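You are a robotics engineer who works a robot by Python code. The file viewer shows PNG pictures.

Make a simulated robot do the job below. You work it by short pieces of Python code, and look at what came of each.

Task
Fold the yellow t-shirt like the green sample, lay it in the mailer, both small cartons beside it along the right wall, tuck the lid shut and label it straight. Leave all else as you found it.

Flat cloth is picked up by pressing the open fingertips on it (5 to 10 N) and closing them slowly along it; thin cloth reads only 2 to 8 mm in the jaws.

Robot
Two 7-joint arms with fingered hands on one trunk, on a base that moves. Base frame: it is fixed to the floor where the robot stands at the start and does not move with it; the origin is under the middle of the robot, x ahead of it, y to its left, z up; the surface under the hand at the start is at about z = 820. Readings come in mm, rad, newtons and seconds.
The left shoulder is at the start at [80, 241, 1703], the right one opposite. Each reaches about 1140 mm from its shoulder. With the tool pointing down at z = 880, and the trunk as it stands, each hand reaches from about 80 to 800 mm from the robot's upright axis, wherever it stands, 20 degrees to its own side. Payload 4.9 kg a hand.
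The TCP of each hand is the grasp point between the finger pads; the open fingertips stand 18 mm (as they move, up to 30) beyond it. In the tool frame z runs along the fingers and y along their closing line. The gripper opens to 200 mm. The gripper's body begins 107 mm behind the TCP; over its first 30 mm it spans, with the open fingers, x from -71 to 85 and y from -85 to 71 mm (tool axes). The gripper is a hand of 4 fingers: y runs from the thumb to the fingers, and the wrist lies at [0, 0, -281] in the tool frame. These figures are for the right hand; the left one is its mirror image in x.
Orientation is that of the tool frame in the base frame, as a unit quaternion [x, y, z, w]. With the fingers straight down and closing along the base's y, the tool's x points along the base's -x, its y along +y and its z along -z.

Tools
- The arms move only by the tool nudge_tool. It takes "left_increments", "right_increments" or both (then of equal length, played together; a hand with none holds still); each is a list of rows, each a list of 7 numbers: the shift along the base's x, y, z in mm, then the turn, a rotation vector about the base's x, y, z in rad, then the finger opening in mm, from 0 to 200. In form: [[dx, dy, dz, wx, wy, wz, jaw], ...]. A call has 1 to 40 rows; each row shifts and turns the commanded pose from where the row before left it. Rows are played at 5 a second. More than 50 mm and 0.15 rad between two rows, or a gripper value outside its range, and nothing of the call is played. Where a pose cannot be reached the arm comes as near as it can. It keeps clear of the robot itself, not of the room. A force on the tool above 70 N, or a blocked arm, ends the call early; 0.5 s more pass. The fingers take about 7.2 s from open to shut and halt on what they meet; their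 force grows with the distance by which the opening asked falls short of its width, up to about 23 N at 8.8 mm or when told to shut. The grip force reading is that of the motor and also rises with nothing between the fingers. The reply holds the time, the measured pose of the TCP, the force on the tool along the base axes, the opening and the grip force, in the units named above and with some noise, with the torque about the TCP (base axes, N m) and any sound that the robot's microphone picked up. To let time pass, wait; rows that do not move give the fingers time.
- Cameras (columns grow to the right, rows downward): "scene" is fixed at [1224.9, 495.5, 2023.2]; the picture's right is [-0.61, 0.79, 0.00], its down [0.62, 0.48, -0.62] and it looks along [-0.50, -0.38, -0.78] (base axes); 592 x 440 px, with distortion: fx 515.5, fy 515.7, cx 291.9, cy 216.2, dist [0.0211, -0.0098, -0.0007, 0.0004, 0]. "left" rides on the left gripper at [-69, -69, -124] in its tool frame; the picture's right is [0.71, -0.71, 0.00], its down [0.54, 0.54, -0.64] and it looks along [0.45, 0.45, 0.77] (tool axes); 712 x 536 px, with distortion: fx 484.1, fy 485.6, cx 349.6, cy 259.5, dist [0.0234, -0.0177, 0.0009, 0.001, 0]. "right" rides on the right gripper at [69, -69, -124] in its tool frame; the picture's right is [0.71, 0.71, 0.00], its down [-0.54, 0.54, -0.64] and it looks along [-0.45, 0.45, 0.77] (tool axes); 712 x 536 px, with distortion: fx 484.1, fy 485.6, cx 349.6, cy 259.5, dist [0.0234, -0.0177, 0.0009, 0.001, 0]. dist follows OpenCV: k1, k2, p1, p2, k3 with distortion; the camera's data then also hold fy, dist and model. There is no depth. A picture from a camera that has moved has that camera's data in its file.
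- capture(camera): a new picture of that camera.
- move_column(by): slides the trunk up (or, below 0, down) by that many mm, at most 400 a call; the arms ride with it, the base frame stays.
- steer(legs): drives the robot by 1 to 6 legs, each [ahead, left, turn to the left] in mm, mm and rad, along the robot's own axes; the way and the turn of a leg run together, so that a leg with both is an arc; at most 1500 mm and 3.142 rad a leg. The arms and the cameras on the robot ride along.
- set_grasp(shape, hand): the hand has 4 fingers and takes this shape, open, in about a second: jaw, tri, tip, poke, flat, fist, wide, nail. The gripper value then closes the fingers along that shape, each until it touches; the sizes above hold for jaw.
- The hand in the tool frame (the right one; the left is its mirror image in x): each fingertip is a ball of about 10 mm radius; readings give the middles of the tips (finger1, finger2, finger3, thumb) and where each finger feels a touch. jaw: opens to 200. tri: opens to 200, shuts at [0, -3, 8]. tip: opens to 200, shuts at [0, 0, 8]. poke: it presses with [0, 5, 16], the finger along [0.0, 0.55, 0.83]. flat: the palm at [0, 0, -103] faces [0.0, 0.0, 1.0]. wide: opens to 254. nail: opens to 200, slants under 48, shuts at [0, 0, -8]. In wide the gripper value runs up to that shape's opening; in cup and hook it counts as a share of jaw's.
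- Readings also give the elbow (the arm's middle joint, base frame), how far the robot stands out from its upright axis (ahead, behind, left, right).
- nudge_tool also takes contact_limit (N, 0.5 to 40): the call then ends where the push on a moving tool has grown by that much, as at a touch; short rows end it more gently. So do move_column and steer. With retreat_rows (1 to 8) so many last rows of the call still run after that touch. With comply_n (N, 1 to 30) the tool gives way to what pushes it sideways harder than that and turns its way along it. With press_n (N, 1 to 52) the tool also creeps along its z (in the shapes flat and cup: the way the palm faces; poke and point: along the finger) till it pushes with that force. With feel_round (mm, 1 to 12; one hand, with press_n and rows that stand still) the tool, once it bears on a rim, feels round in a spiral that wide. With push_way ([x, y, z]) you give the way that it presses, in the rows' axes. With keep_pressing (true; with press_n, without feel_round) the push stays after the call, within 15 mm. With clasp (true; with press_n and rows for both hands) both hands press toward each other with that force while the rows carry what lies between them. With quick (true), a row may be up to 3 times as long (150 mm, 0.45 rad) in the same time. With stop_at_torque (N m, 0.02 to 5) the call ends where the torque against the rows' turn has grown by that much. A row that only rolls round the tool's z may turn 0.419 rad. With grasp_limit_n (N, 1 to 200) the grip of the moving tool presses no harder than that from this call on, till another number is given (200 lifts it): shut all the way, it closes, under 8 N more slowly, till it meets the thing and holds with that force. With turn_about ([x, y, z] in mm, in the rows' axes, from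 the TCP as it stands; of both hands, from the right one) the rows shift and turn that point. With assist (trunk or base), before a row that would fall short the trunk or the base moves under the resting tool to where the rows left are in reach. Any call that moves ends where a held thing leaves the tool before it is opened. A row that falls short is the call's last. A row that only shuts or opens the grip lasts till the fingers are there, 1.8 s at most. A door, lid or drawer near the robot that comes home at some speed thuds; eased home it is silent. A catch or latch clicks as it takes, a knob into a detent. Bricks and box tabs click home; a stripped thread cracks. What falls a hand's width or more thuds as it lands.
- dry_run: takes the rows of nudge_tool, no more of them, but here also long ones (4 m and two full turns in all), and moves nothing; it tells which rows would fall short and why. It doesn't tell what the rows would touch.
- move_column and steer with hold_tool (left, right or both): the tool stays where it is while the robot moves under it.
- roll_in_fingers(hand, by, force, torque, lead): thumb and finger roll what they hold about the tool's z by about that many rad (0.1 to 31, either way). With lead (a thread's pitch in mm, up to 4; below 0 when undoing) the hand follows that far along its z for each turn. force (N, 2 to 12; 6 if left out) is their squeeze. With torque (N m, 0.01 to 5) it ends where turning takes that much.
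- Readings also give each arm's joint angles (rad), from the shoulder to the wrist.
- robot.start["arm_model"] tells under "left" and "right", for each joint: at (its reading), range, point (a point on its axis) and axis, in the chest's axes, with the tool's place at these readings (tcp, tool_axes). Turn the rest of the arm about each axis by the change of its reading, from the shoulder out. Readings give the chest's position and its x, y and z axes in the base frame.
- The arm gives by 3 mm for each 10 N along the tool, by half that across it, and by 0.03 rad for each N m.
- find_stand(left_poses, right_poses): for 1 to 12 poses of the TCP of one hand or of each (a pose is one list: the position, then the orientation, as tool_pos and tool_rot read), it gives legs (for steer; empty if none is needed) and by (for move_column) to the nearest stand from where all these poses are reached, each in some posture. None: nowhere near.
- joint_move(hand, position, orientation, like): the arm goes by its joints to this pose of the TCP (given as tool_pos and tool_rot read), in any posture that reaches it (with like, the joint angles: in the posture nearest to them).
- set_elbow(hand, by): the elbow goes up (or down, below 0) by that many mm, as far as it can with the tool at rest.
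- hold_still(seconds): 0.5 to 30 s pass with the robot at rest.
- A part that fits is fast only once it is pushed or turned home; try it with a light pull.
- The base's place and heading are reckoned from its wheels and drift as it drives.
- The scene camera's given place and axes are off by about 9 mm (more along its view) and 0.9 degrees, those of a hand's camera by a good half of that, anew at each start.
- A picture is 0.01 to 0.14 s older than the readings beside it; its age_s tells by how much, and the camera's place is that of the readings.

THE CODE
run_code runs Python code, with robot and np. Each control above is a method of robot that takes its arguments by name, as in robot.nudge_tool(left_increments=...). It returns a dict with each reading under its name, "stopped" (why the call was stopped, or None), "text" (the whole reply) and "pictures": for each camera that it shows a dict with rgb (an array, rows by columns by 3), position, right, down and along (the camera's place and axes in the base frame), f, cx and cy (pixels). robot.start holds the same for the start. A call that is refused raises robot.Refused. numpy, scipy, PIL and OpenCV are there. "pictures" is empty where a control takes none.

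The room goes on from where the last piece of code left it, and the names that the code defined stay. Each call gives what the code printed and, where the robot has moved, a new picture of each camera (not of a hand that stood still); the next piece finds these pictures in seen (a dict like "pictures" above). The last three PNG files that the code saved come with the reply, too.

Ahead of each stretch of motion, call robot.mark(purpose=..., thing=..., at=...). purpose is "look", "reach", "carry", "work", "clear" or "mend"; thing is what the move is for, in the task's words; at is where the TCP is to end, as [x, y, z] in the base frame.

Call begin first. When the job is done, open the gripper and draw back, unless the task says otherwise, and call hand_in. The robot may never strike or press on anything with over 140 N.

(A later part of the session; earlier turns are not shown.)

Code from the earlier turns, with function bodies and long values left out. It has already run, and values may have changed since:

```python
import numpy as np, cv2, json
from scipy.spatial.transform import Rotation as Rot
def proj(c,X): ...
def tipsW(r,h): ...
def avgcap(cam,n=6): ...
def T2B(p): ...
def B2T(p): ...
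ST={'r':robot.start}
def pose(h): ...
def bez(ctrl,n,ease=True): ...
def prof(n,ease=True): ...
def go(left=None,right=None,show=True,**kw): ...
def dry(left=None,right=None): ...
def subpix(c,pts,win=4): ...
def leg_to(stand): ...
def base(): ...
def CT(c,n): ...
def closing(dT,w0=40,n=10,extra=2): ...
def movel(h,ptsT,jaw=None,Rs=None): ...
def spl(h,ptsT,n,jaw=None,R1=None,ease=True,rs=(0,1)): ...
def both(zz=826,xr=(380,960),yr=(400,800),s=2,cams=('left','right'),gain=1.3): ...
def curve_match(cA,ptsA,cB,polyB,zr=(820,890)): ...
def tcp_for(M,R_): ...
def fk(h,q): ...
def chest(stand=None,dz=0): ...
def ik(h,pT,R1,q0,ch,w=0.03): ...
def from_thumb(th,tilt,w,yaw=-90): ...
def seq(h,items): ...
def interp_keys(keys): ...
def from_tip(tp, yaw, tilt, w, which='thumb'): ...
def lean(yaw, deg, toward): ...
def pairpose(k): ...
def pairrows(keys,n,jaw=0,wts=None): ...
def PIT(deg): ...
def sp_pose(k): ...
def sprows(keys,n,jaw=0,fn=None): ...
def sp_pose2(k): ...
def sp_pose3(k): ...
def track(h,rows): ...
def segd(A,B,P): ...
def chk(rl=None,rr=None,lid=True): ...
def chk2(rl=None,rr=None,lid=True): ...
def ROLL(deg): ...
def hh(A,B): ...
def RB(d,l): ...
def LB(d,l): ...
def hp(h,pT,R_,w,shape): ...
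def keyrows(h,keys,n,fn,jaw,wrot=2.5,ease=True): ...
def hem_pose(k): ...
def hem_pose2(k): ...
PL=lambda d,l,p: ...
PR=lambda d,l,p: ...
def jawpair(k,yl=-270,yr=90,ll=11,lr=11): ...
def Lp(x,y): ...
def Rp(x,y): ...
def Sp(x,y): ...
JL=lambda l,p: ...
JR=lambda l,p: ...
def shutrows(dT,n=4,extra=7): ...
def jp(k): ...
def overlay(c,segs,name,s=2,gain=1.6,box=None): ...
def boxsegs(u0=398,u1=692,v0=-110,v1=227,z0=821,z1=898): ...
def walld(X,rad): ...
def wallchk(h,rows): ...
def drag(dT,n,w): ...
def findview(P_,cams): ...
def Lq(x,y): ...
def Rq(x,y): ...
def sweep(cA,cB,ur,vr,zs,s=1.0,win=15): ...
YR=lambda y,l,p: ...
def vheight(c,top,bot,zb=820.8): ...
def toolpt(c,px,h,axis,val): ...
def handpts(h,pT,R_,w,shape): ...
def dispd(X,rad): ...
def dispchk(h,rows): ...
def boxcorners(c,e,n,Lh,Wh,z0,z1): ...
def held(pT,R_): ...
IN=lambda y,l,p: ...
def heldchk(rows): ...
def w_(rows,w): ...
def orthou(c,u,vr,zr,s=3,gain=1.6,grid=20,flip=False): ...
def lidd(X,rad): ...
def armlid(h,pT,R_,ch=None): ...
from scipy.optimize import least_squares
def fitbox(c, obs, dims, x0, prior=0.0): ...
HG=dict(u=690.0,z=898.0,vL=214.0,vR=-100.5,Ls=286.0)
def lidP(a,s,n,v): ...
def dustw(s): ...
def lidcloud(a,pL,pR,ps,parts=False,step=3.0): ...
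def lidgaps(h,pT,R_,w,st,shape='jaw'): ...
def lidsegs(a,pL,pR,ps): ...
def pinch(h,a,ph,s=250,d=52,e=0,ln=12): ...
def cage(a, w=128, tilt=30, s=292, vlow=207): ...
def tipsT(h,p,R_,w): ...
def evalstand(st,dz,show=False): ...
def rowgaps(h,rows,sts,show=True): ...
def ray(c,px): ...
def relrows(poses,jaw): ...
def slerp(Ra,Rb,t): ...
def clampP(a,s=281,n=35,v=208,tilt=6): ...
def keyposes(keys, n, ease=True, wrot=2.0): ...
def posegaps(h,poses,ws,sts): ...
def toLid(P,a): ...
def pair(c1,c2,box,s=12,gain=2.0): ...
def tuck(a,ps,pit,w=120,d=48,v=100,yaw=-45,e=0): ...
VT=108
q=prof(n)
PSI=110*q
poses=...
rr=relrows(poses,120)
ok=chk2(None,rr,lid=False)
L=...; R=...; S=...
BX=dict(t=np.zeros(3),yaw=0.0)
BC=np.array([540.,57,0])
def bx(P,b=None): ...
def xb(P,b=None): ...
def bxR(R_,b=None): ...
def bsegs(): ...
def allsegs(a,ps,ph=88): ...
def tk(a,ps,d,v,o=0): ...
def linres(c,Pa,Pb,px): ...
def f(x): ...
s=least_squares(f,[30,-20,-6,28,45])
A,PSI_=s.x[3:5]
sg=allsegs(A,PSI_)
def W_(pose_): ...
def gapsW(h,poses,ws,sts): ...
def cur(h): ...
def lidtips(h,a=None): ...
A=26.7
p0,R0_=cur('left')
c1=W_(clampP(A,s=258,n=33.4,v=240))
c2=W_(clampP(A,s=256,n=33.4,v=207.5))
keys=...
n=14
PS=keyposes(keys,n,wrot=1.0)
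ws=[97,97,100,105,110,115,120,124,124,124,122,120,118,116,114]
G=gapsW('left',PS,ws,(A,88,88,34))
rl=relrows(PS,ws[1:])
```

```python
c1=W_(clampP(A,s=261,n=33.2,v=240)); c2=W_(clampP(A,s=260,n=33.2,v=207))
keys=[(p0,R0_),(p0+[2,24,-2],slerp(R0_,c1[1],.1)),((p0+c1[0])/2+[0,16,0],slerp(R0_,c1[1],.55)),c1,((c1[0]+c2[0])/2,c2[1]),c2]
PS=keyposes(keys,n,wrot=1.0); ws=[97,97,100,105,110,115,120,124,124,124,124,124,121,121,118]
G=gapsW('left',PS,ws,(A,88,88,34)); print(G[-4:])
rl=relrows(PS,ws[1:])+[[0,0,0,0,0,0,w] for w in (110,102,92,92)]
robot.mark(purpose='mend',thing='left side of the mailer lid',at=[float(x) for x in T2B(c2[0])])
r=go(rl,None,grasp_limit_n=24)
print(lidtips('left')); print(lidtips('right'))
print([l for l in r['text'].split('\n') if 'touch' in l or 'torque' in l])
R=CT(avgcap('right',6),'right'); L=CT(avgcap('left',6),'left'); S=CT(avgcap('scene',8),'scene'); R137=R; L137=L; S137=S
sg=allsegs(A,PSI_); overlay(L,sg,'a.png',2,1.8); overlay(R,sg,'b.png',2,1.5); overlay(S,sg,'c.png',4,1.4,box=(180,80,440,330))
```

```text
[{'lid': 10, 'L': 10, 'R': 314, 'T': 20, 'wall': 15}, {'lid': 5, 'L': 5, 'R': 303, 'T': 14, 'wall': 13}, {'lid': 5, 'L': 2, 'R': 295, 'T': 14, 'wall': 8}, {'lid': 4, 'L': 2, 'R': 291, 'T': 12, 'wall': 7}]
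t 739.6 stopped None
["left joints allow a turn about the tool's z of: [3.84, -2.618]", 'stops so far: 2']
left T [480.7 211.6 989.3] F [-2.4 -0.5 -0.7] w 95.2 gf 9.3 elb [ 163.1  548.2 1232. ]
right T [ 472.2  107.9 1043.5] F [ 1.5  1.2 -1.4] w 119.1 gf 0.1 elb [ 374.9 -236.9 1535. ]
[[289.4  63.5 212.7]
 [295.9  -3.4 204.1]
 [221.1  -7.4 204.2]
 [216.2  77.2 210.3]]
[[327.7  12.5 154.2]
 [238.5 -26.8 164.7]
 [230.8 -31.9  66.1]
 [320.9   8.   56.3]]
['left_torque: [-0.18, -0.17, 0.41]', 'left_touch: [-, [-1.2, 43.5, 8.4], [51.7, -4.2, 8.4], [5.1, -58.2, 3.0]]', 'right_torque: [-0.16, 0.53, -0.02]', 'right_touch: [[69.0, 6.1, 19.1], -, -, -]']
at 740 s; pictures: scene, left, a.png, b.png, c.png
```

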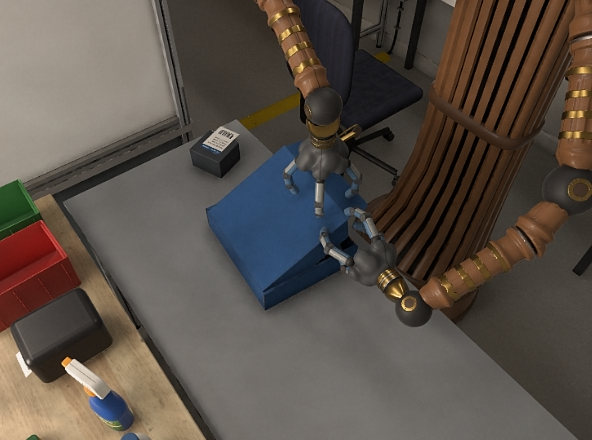

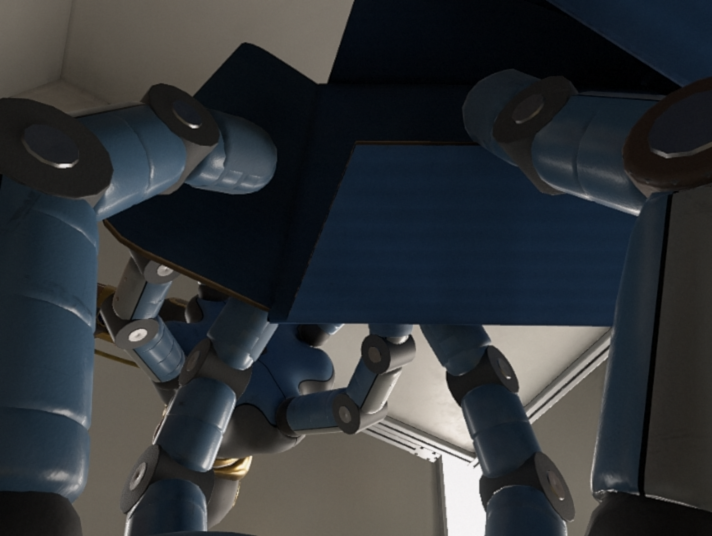

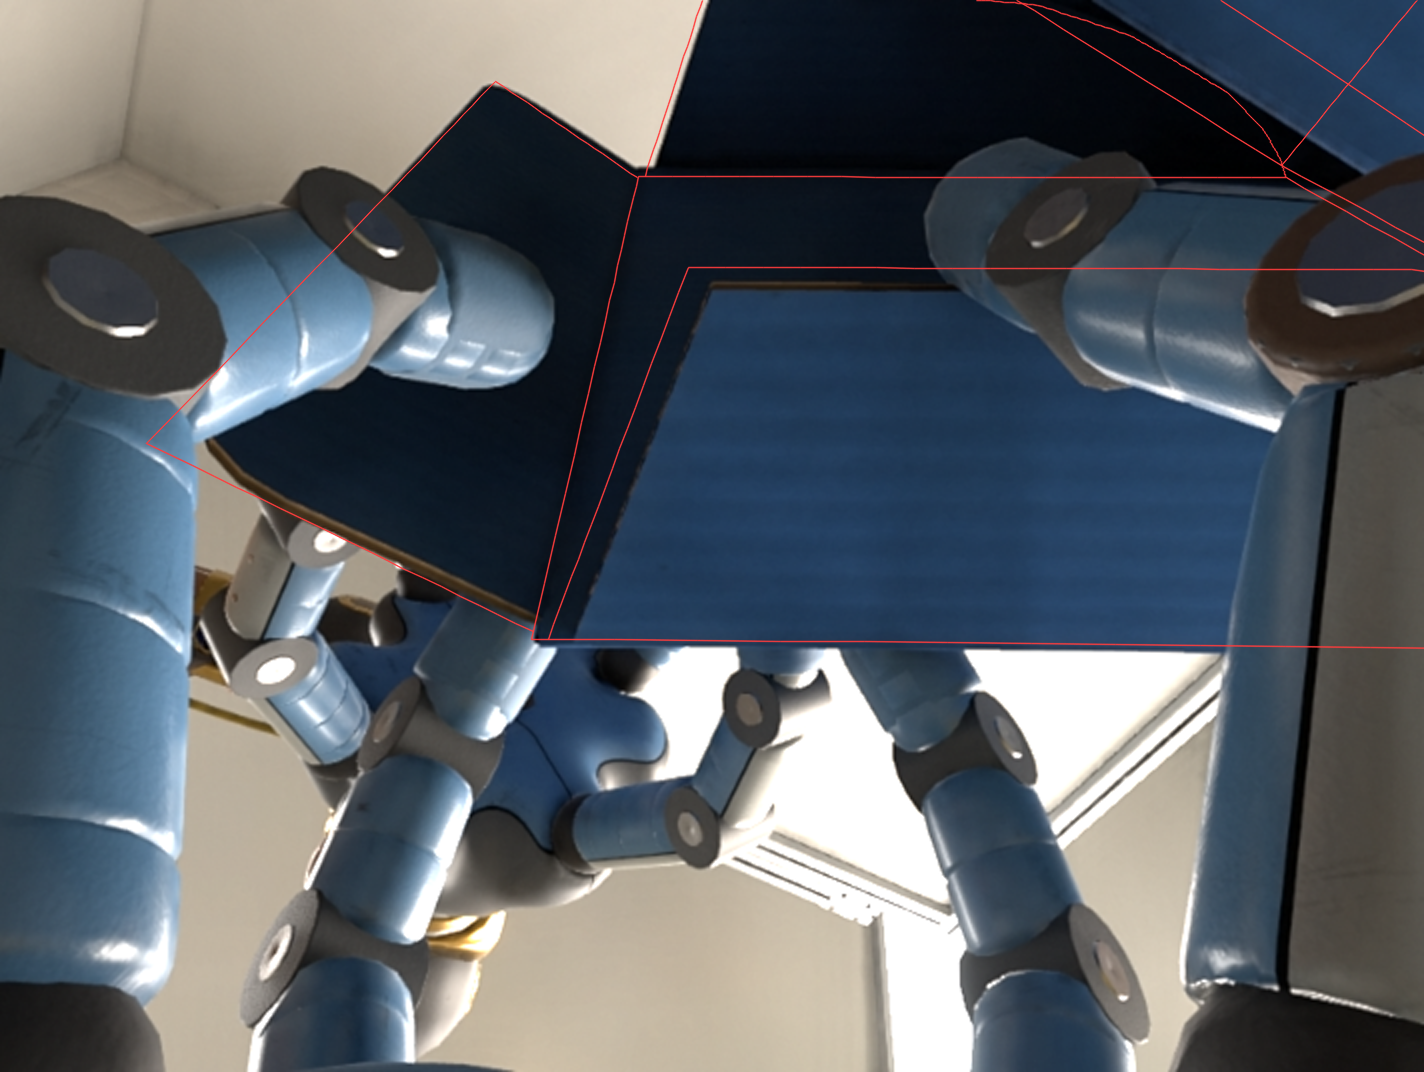

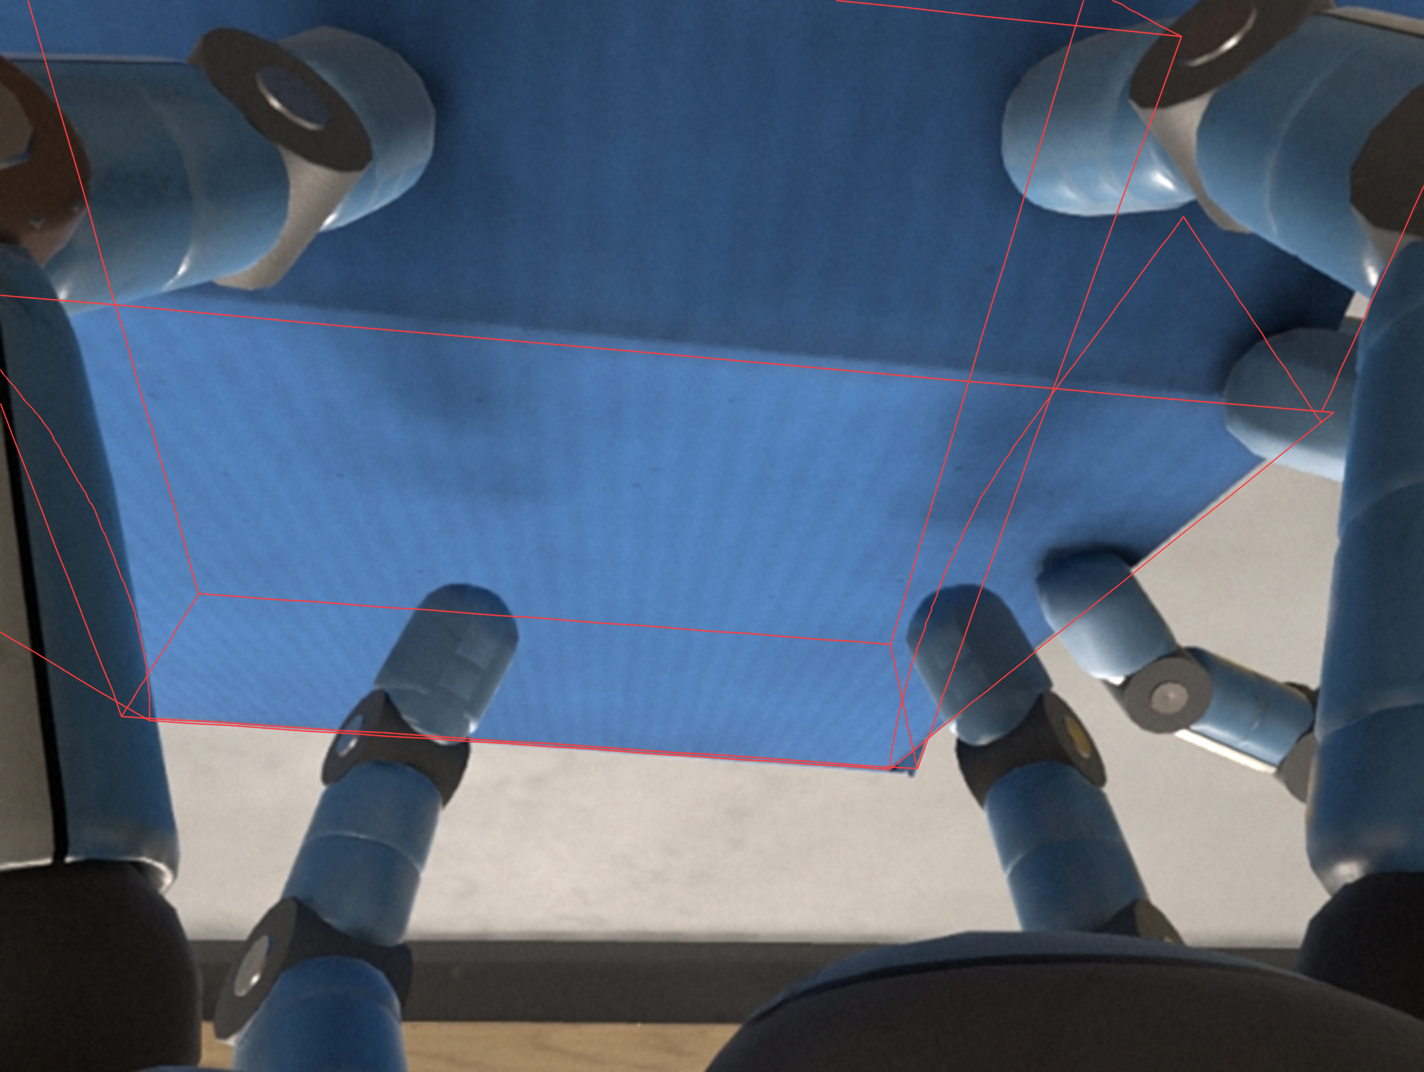

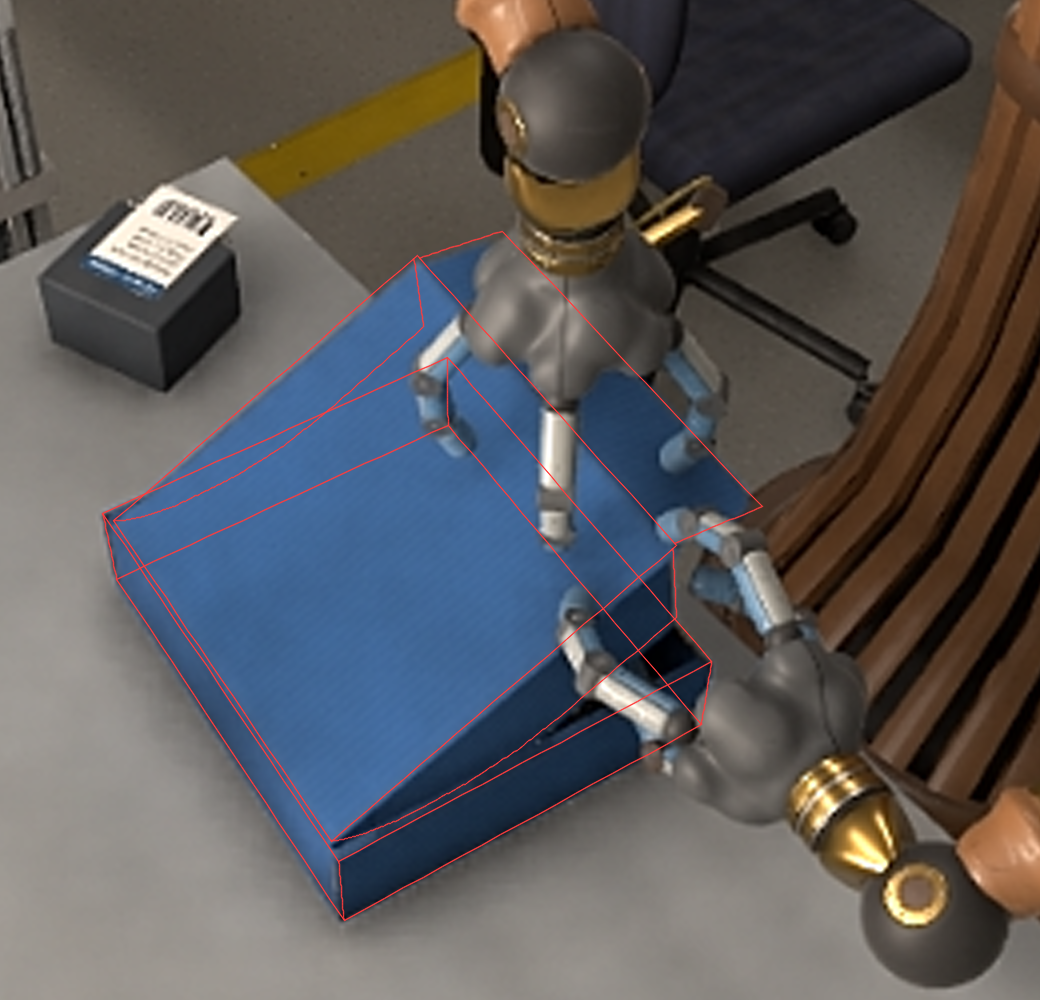

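```python
A2=34.0; n=7; q=prof(n)
rl=relrows([W_(clampP(A+(A2-A)*k,s=260,n=33.2,v=207)) for k in q],92)
pe=W_(tuck(A2,32,0,d=56,e=2,v=92)); p0=cur('right')
mid=(0.5*(p0[0]+pe[0])+[0,0,5],slerp(p0[1],pe[1],.5))
PR=keyposes([p0,mid,pe],n); rr=relrows(PR,120)
print([g['T'] for g in gapsW('right',PR,[120]*(n+1),[(A+(A2-A)*k,88,88,34) for k in q])])
ok=chk2(rl,rr,lid=False)
c1=W_(clampP(A2,s=260,n=33.2,v=207)); c2=W_(clampP(A2,s=232,n=33.2,v=209)); c3=W_(clampP(A2,s=203,n=33.2,v=207))
PS=keyposes([c1,c2,c3],7); ws=[118]*8
for g in gapsW('left',PS,ws,(A2,88,88,32)): print(g)
if ok:
    r=go(rl,rr); print(lidtips('left',A2)); print(lidtips('right',A2)); print([l for l in r['text'].split('\n') if 'touch' in l])
```

```text
[-1, 0, 2, 3, 4, 4, 4, 4]
left n 7 elbow v 548 556 end [ 180.  556. 1246.] lid 200 err 0.0 step 6 0.023
right n 7 elbow v -257 -235 end [ 371. -257. 1572.] lid 208 err 0.0 step 9 0.022
hand-hand 30 at 0 hand-lid {'left': 98, 'right': 141} lowest {'left': 897, 'right': 1027}
{'lid': 4, 'L': 2, 'R': 291, 'T': 12, 'wall': 34}
{'lid': 4, 'L': 2, 'R': 291, 'T': 10, 'wall': 32}
{'lid': 4, 'L': 2, 'R': 292, 'T': 5, 'wall': 27}
{'lid': 4, 'L': 1, 'R': 292, 'T': 4, 'wall': 22}
{'lid': 4, 'L': 1, 'R': 293, 'T': 9, 'wall': 16}
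{'lid': 4, 'L': 1, 'R': 292, 'T': 17, 'wall': 11}
{'lid': 4, 'L': 2, 'R': 291, 'T': 24, 'wall': 6}
{'lid': 4, 'L': 2, 'R': 291, 'T': 28, 'wall': 3}
t 741.5 stopped None
["left joints allow a turn about the tool's z of: [4.014, -2.443]", "right joints allow a turn about the tool's z of: [2.269, -3.665]", 'stops so far: 2']
left T [ 493.1  210.2 1020.6] F [-3.4 -0.6 -1.8] w 95.4 gf 8.7 elb [ 172.6  559.8 1247. ]
right T [ 470.1   90.  1085.4] F [-1.4  1.9 -1.9] w 119.6 gf 0.0 elb [ 368.  -259.2 1574. ]
[[291.5  63.8 212.8]
 [297.   -3.4 203.8]
 [221.1  -7.2 201.6]
 [217.6  76.2 210.8]]
[[343.4  19.5 141.7]
 [261.  -35.9 142.5]
 [261.4 -36.9  43.4]
 [343.2  18.8  42.5]]
['left_touch: [-, [-2.7, 44.6, 7.8], [50.5, -4.2, 8.1], [5.4, -57.7, 2.1]]', 'right_touch: [[70.4, -6.4, 19.8], -, -, -]']
at 741 s; pictures: scene, right, left
```

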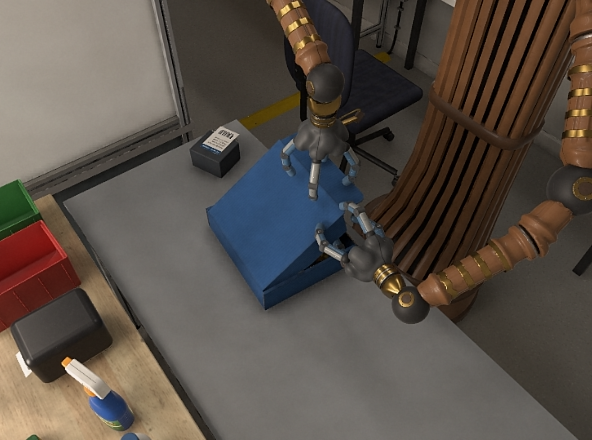

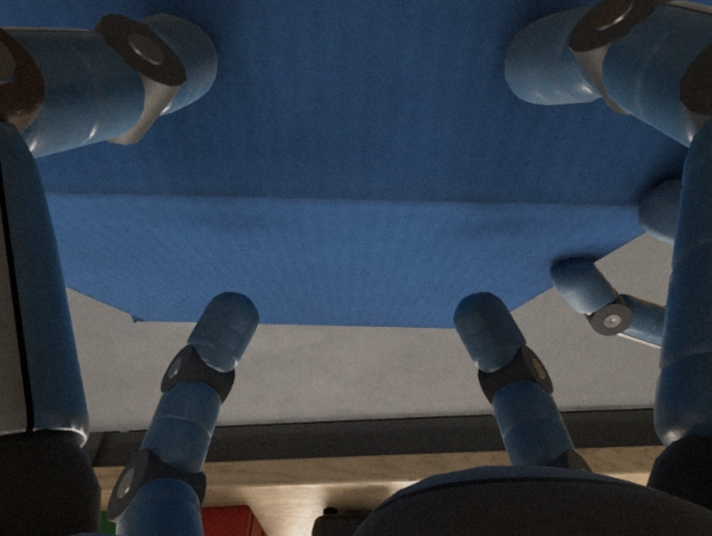

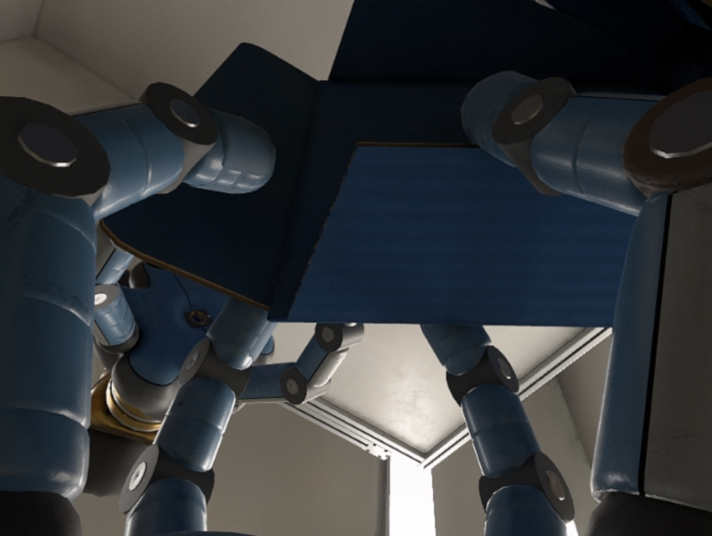

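```python
A=A2
r=go([[0,0,0,0,0,0,118]],None,show=False); print(r['stopped'])
c3=W_(clampP(A,s=204,n=33.2,v=207))
PS=keyposes([cur('left'),c2,c3],7)
rl=relrows(PS,[118,118,118,118,118,115,112])+[[0,0,0,0,0,0,0],[0,0,0,0,0,0,0]]
r=go(rl,None,grasp_limit_n=22)
print(lidtips('left')); print(lidtips('right'))
print([l for l in r['text'].split('\n') if 'touch' in l or 'torque' in l])
R=CT(avgcap('right',6),'right'); L=CT(avgcap('left',6),'left'); S=CT(avgcap('scene',8),'scene'); R138=R; L138=L; S138=S
sg=allsegs(A,33); overlay(L,sg,'a.png',2,1.8); overlay(R,sg,'b.png',2,1.5); overlay(S,sg,'c.png',4,1.4,box=(180,80,440,330))
```

```text
None
t 747.1 stopped None
["left joints allow a turn about the tool's z of: [3.84, -2.269]", 'stops so far: 2']
left T [539.7 206.7 988.7] F [-0.8  0.9  0.4] w 92.3 gf 21.9 elb [ 236.2  477.7 1250. ]
right T [ 470.2   89.8 1085.5] F [-1.5  1.6 -1.6] w 119.6 gf 0.0 elb [ 369.  -258.9 1575. ]
[[234.3  66.1 213.5]
 [233.8  -5.  206.9]
 [171.6  -5.6 205.5]
 [164.4  73.9 211.4]]
[[343.4  19.3 141.6]
 [261.  -36.  142.4]
 [261.2 -37.2  43.3]
 [343.1  18.6  42.2]]
['left_torque: [-0.64, -0.11, 0.73]', 'left_touch: [[-60.0, 3.8, -14.0], [1.8, 42.6, 4.9], [46.4, 1.3, 5.4], [4.0, -57.3, -6.3]]', 'right_torque: [-0.42, -0.09, 0.03]']
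at 747 s; pictures: scene, left, a.png, b.png, c.png
```

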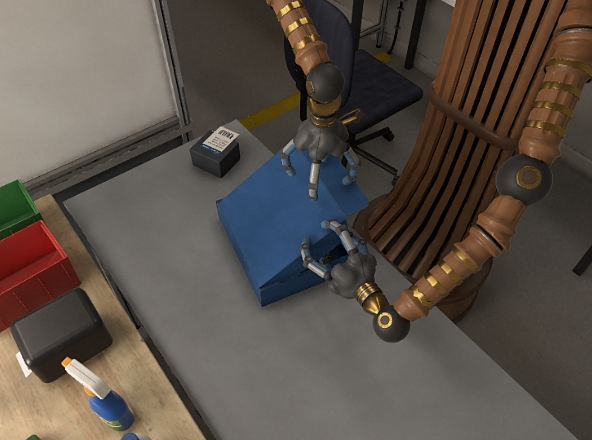

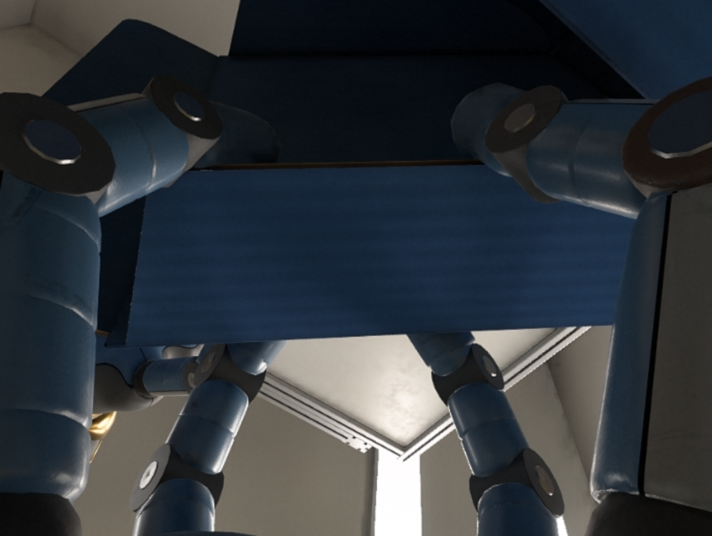

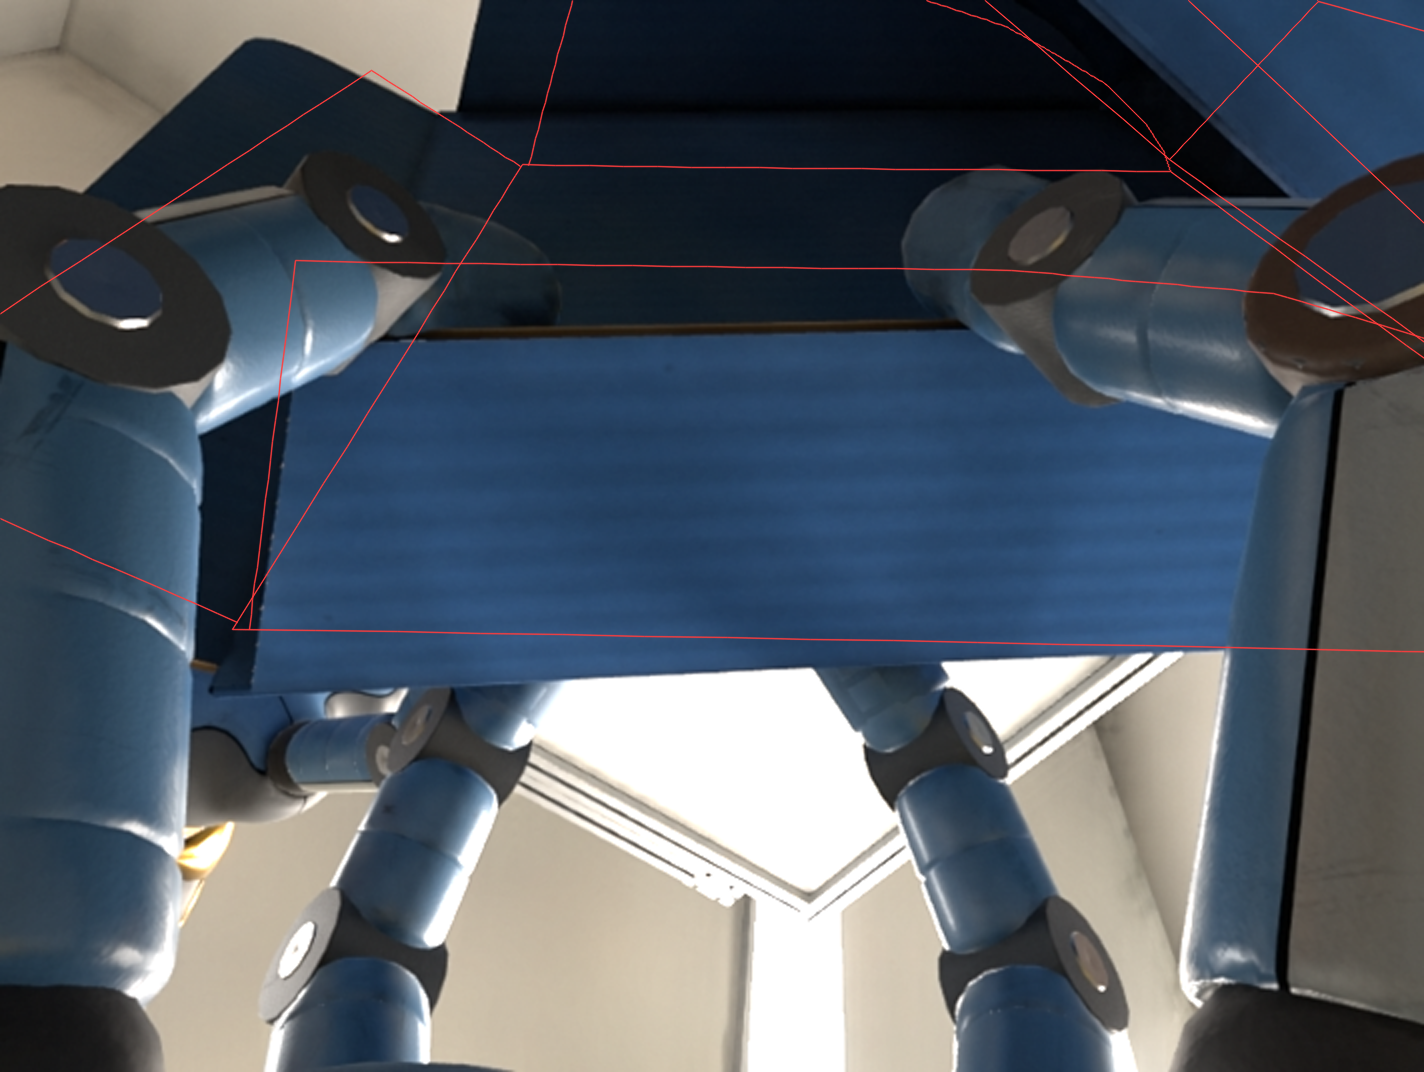

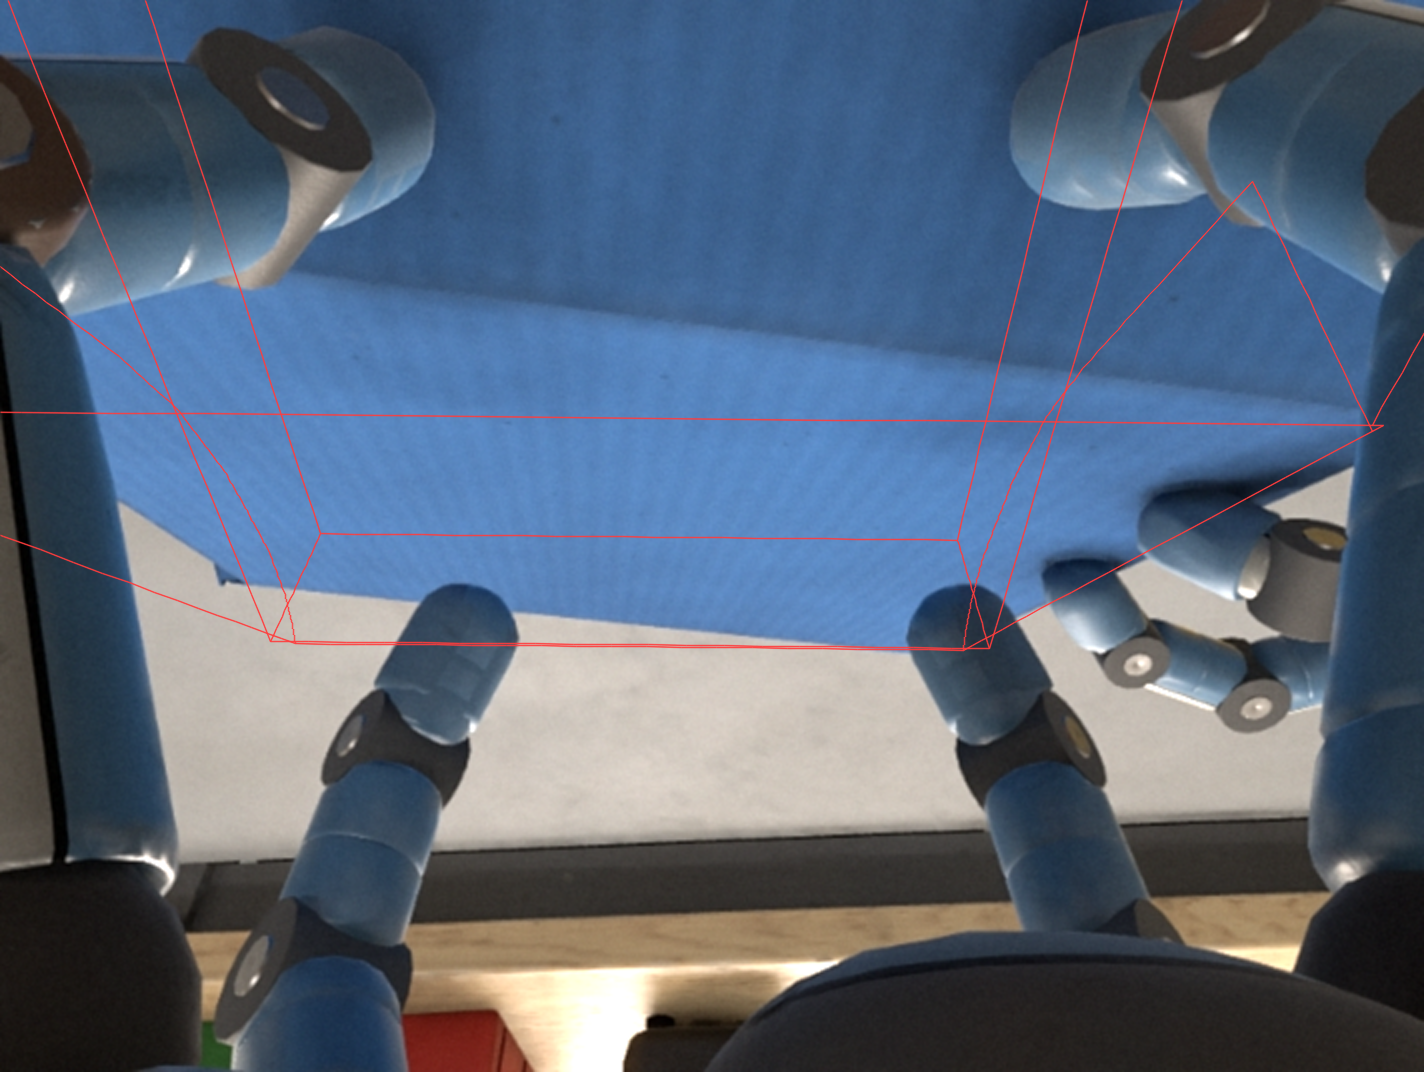

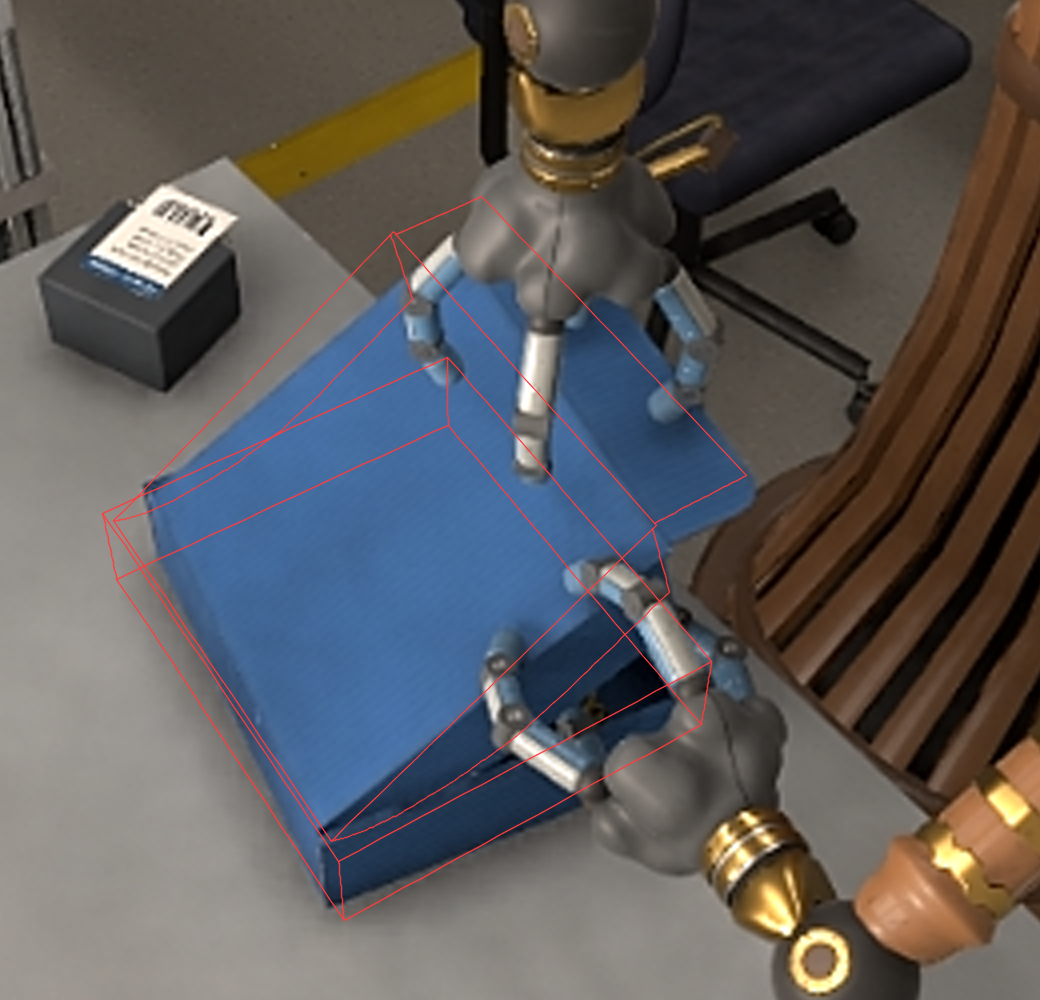

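```python
def bx6(P,x):
    P=np.asarray(P,float); C=np.array([540.,57,820.8]); return Rot.from_euler('xyz',x[3:6],degrees=True).apply((P-C).reshape(-1,3)).reshape(P.shape)+C+x[:3]
def f(x):
    a,ps=x[6],x[7]; r=[]; B=lambda P: bx6(P,x)
    for c,P,px,w in ((S,(685.5,227,820.8),(262.4,306.6),2),(S,(685.5,-113.5,898),(215.4,200.9),2),(S,(685.5,227,898),(259.6,287.6),2),(S,lidP(a,289,-1.3,214.5),(346.6,217.1),2),(R,(685.5,-113.5,898),(111,291.5),1),(L,lidP(a,289,-1.3,214.5),(105,345.5),1),(L,lidP(a,289,1.3,-99),(219,56),1)):
        r+=list(w*(proj(c,B(P)[None])[0]-px))
    for c,Pa,Pb,px in ((R,lidP(a,289,-1.3,0),lidP(a,289,-1.3,200),(150,137)),(R,lidP(a,289,-1.3,0),lidP(a,289,-1.3,200),(675,204)),(R,lidP(a,0,-1.3,0),lidP(a,0,-1.3,200),(450,325)),(L,lidP(a,100,-1.3,214.5),lidP(a,289,-1.3,214.5),(600,325.5)),(L,lidP(a,0,1.3,-99),lidP(a,289,1.3,-99),(500,54)),(L,tk(a,ps,0,-95),tk(a,ps,50,-95),(155,27)),(L,tk(a,ps,71,180),tk(a,ps,71,0),(80,60))):
        r.append(linres(c,B(Pa),B(Pb),px))
    return np.array(r)
s=least_squares(f,[15,0,0,0,0,-12,31,33]); print(np.round(s.x,1),np.round(s.fun,1))
print(np.round(bx6(np.array([(391.5,-113.5,820.8),(685.5,-113.5,820.8),(685.5,227,820.8),(391.5,227,820.8)]),s.x),1))
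sg=[(bx6(p,s.x),bx6(q,s.x)) for p,q in lidsegs(s.x[6],86,88,s.x[7])+bsegs()]
overlay(L,sg,'a.png',2,1.8); overlay(R,sg,'b.png',2,1.5); overlay(S,sg,'c.png',4,1.4,box=(180,80,440,330))
```

```text
[ 11.9  -3.7   4.3   0.3   1.6 -12.6  31.1  25.1] [-0.5 -0.9  0.3 -1.7  0.5  7.6  0.6 -0.6 -0.9 -1.5 -1.  -0.4 -0.2 -2.6
  1.4  0.7  2.   0.8 -1.1 -0.4 -0.4]
[[ 369.8  -80.6  828.6]
 [ 656.6 -144.8  820.1]
 [ 731.   187.5  821.7]
 [ 444.2  251.6  830.1]]
at 747 s; pictures: a.png, b.png, c.png
```

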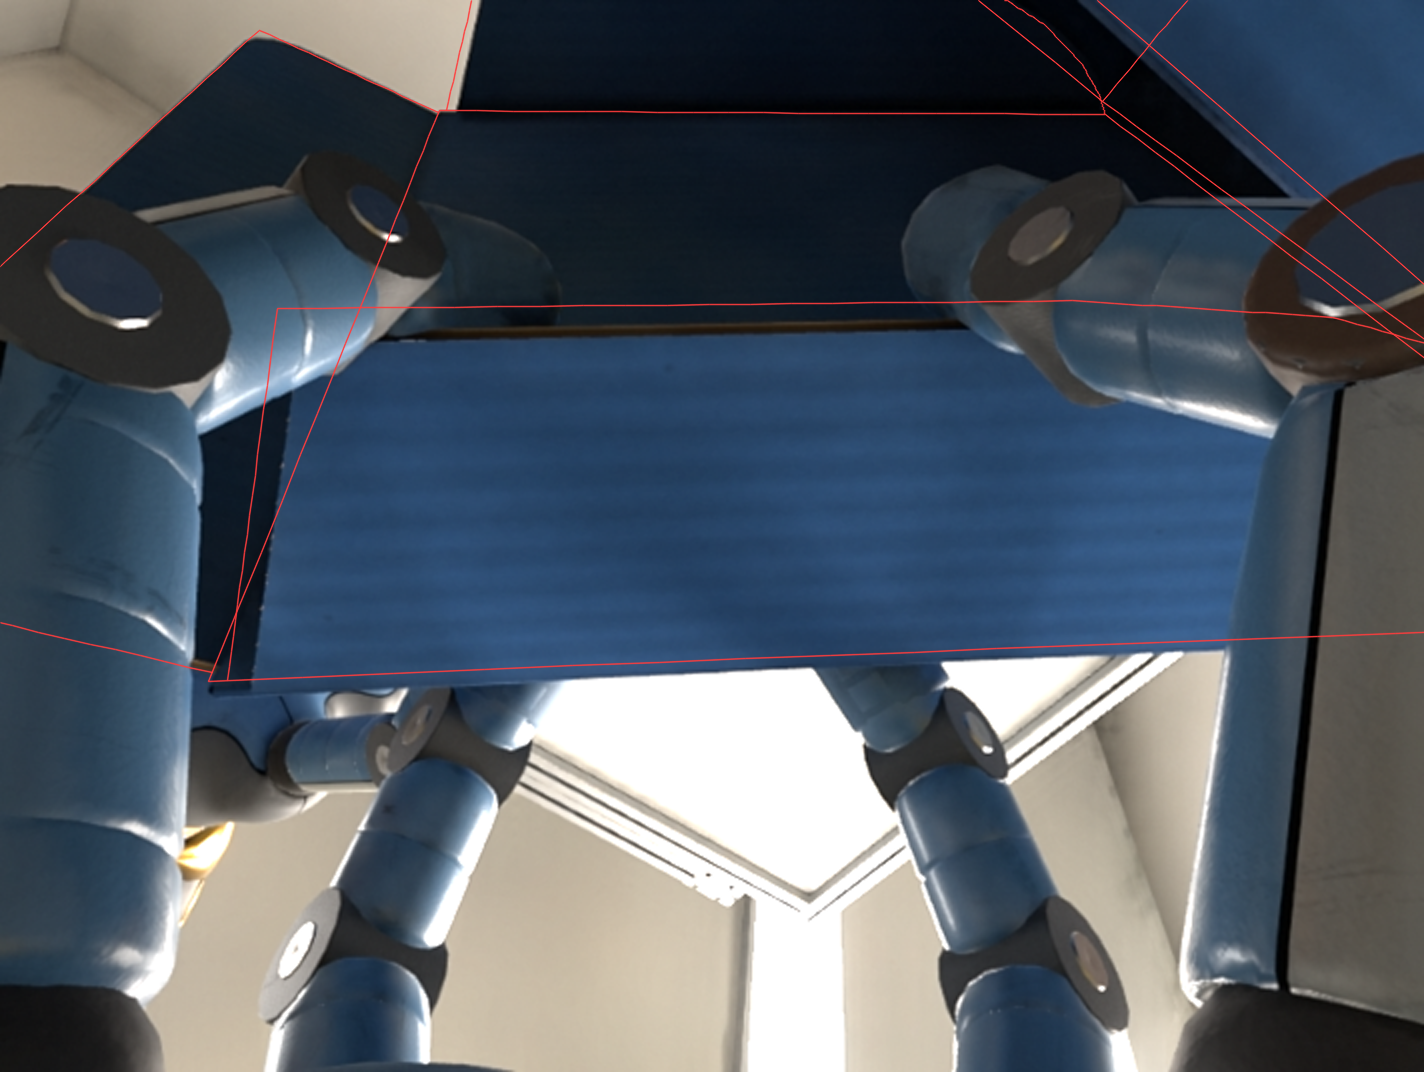

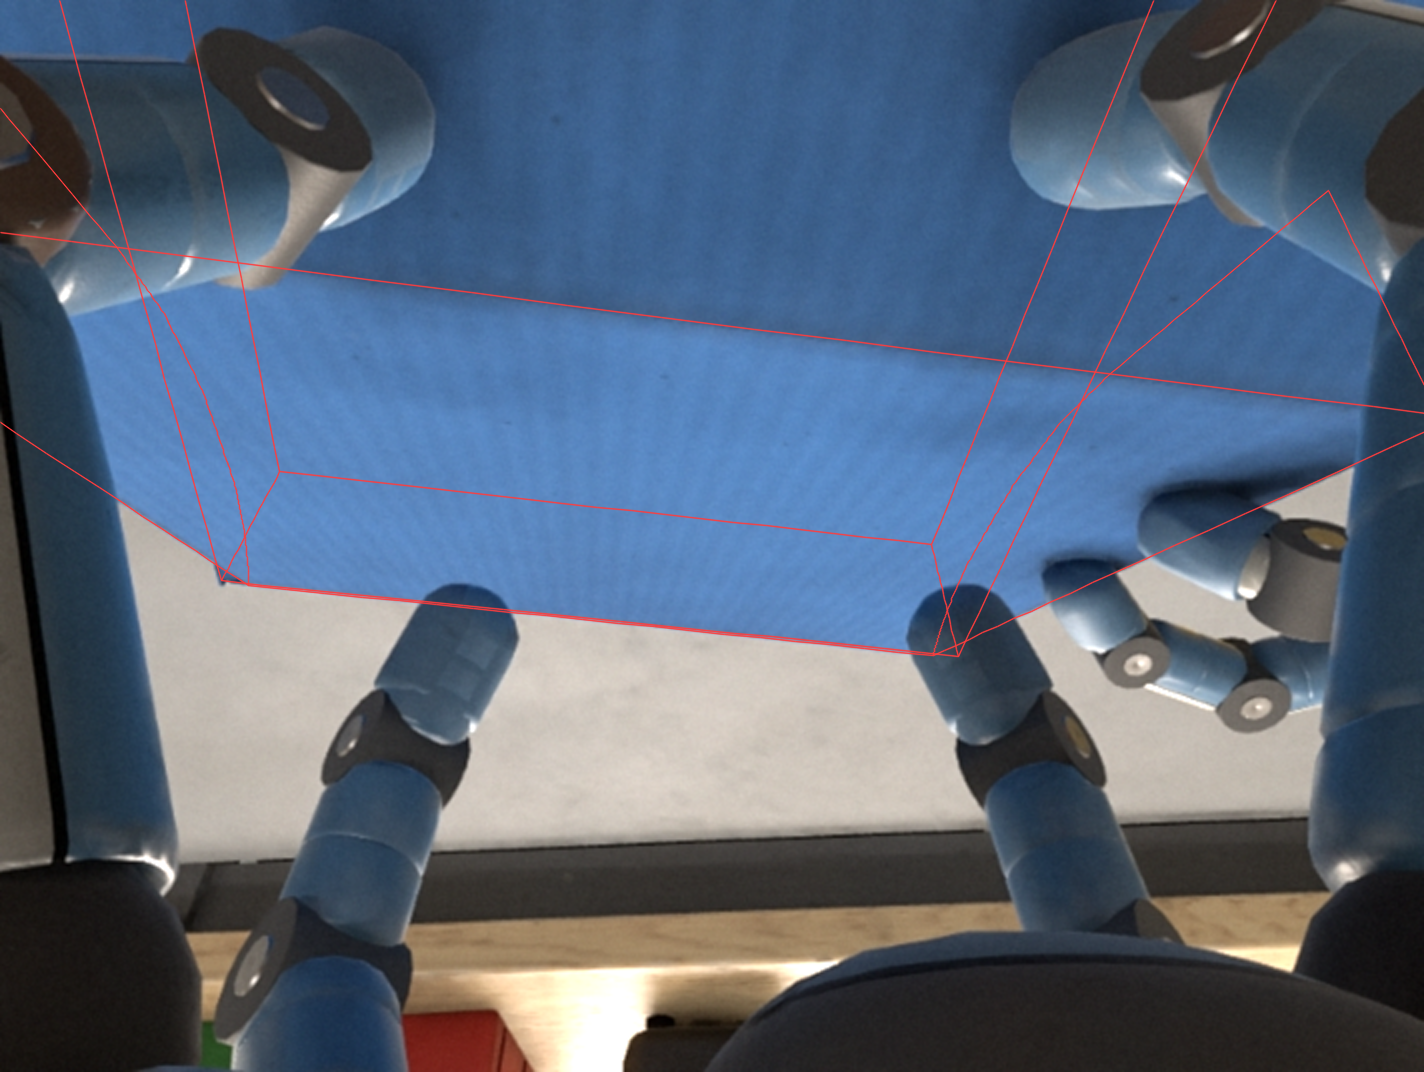

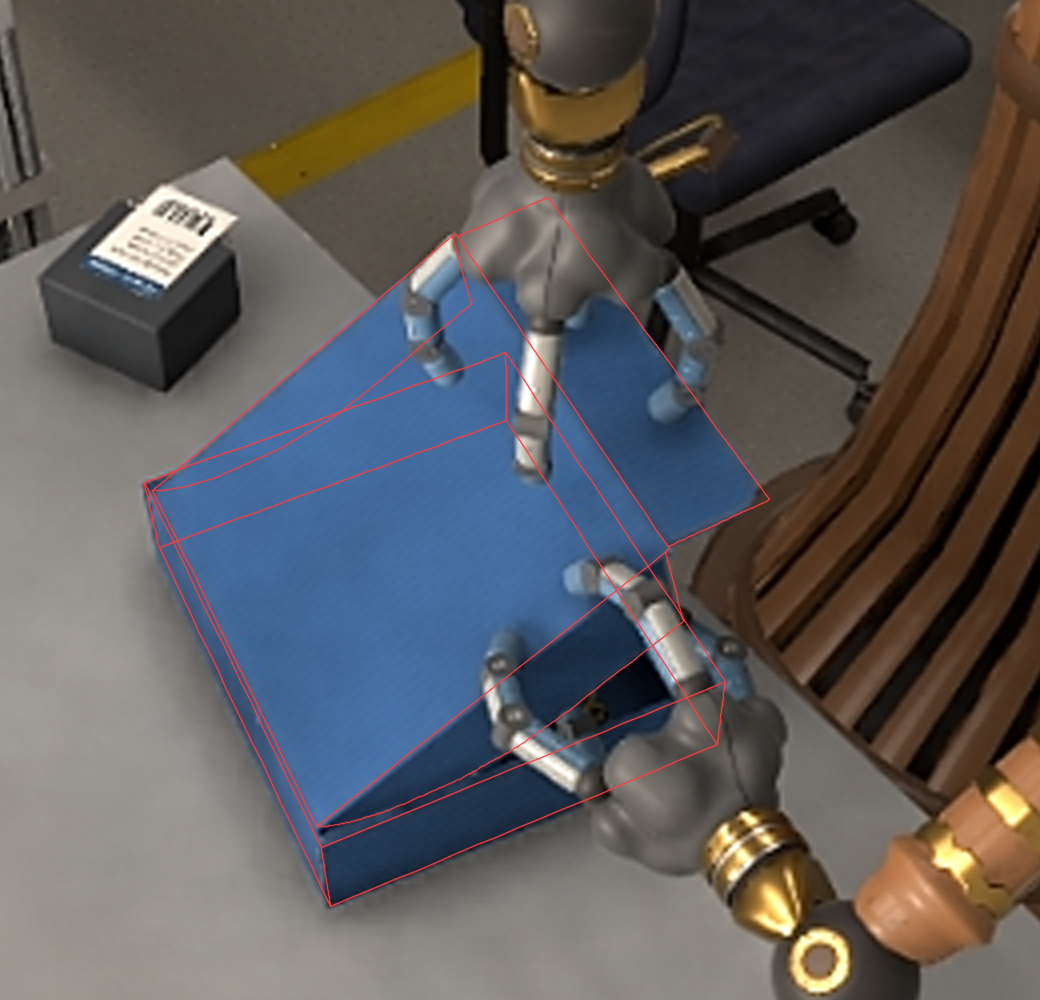

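```python
def g(y):
    r=f(np.array([y[0],y[1],0,0,0,y[2],y[3],y[4]])); return np.delete(r,[4,5])
s2=least_squares(g,[12,-4,-12.6,32,25]); print(np.round(s2.x,1),np.round(s2.fun,1))
s3=least_squares(lambda x: np.delete(f(x),[4,5]),s.x); print(np.round(s3.x,1),np.round(s3.fun,1))
BX.update(t=np.array([s2.x[0],s2.x[1],0]),yaw=s2.x[2]); A=s2.x[3]; PS0=s2.x[4]
print(np.round(bx(lidP(A,289,0,[-100,57,213])),1)); print(np.round(bx6(lidP(s3.x[6],289,0,[-100,57,213]),s3.x),1))
print(lidtips('left')); print(lidtips('right'))
VT=112; n=16; q=prof(n); PSI=PS0+(112-PS0)*q
D_=99.0
def farpit(a,ps,d,press=0):
    nn=d*np.sin(np.radians(ps))-11.3*np.cos(np.radians(ps)); return np.degrees(np.arcsin((nn+11.3-press)/D_))-a
pe=farpit(A,112,44,1.0); print(pe)
arc=[W_(tuck(A,ps,pe*k+3*np.sin(np.pi*k)*k,d=60-16*k,v=VT)) for ps,k in zip(PSI,q)]
pre=W_(tuck(A,PS0,0,d=60,e=4,v=VT))
PR=keyposes([cur('right'),((cur('right')[0]+pre[0])/2+[0,0,2],slerp(cur('right')[1],pre[1],.5)),pre],4)+arc
G=gapsW('right',PR,[120]*len(PR),[(A,88,88,ps) for ps in [PS0]*5+list(PSI)]); print([g['T'] for g in G]); print([g['lid'] for g in G])
rr=relrows(PR,120); print(chk2(None,rr,lid=False))
```

```text
[ 14.5  -4.1 -12.6  32.6  25.5] [-2.1  0.2  0.  -1.6  1.   0.6 -0.4 -0.5 -1.   0.3 -0.2 -1.6  1.7 -0.6
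  1.6  0.5 -2.2 -0.8 -0.7]
[ 12.   -3.1   3.8   0.1   1.8 -12.6  30.9  25.3] [-0.1 -0.   0.3 -1.   0.8  0.8  0.5 -1.5 -0.3  0.3  0.3 -2.1  1.5 -0.4
  1.   0.7 -1.3 -0.4 -0.3]
[[ 422.3  -78.5 1057.3]
 [ 456.5   74.8 1057.3]
 [ 490.4  227.  1057.3]]
[[ 422.5  -78.4 1056.7]
 [ 456.7   74.8 1056.9]
 [ 490.6  227.1 1057.2]]
[[238.4  62.2 196.8]
 [235.8  -9.2 195.4]
 [173.8  -8.2 200.5]
 [168.8  71.7 201.5]]
[[ 3.382e+02  7.600e+00  1.173e+02]
 [ 2.553e+02 -4.530e+01  1.307e+02]
 [ 2.449e+02 -5.320e+01  3.250e+01]
 [ 3.272e+02  1.000e-01  1.880e+01]]
1.3442161095175678
[3, 5, 5, 5, 4, 0, 0, 0, 0, 0, 0, 0, 0, 0, 0, 0, 0, 0, 0, 0, 0, 0]
[28, 34, 34, 32, 30, 26, 24, 20, 15, 11, 8, 5, 3, 1, -1, -2, -2, -2, -2, -2, -2, -1]
right n 21 elbow v -249 -211 end [ 380. -212. 1524.] lid 197 err 0.0 step 11 0.034
hand-hand 26 at 17 hand-lid {'left': 70, 'right': 108} lowest {'left': 897, 'right': 1006}
True
at 747 s; pictures: scene
```

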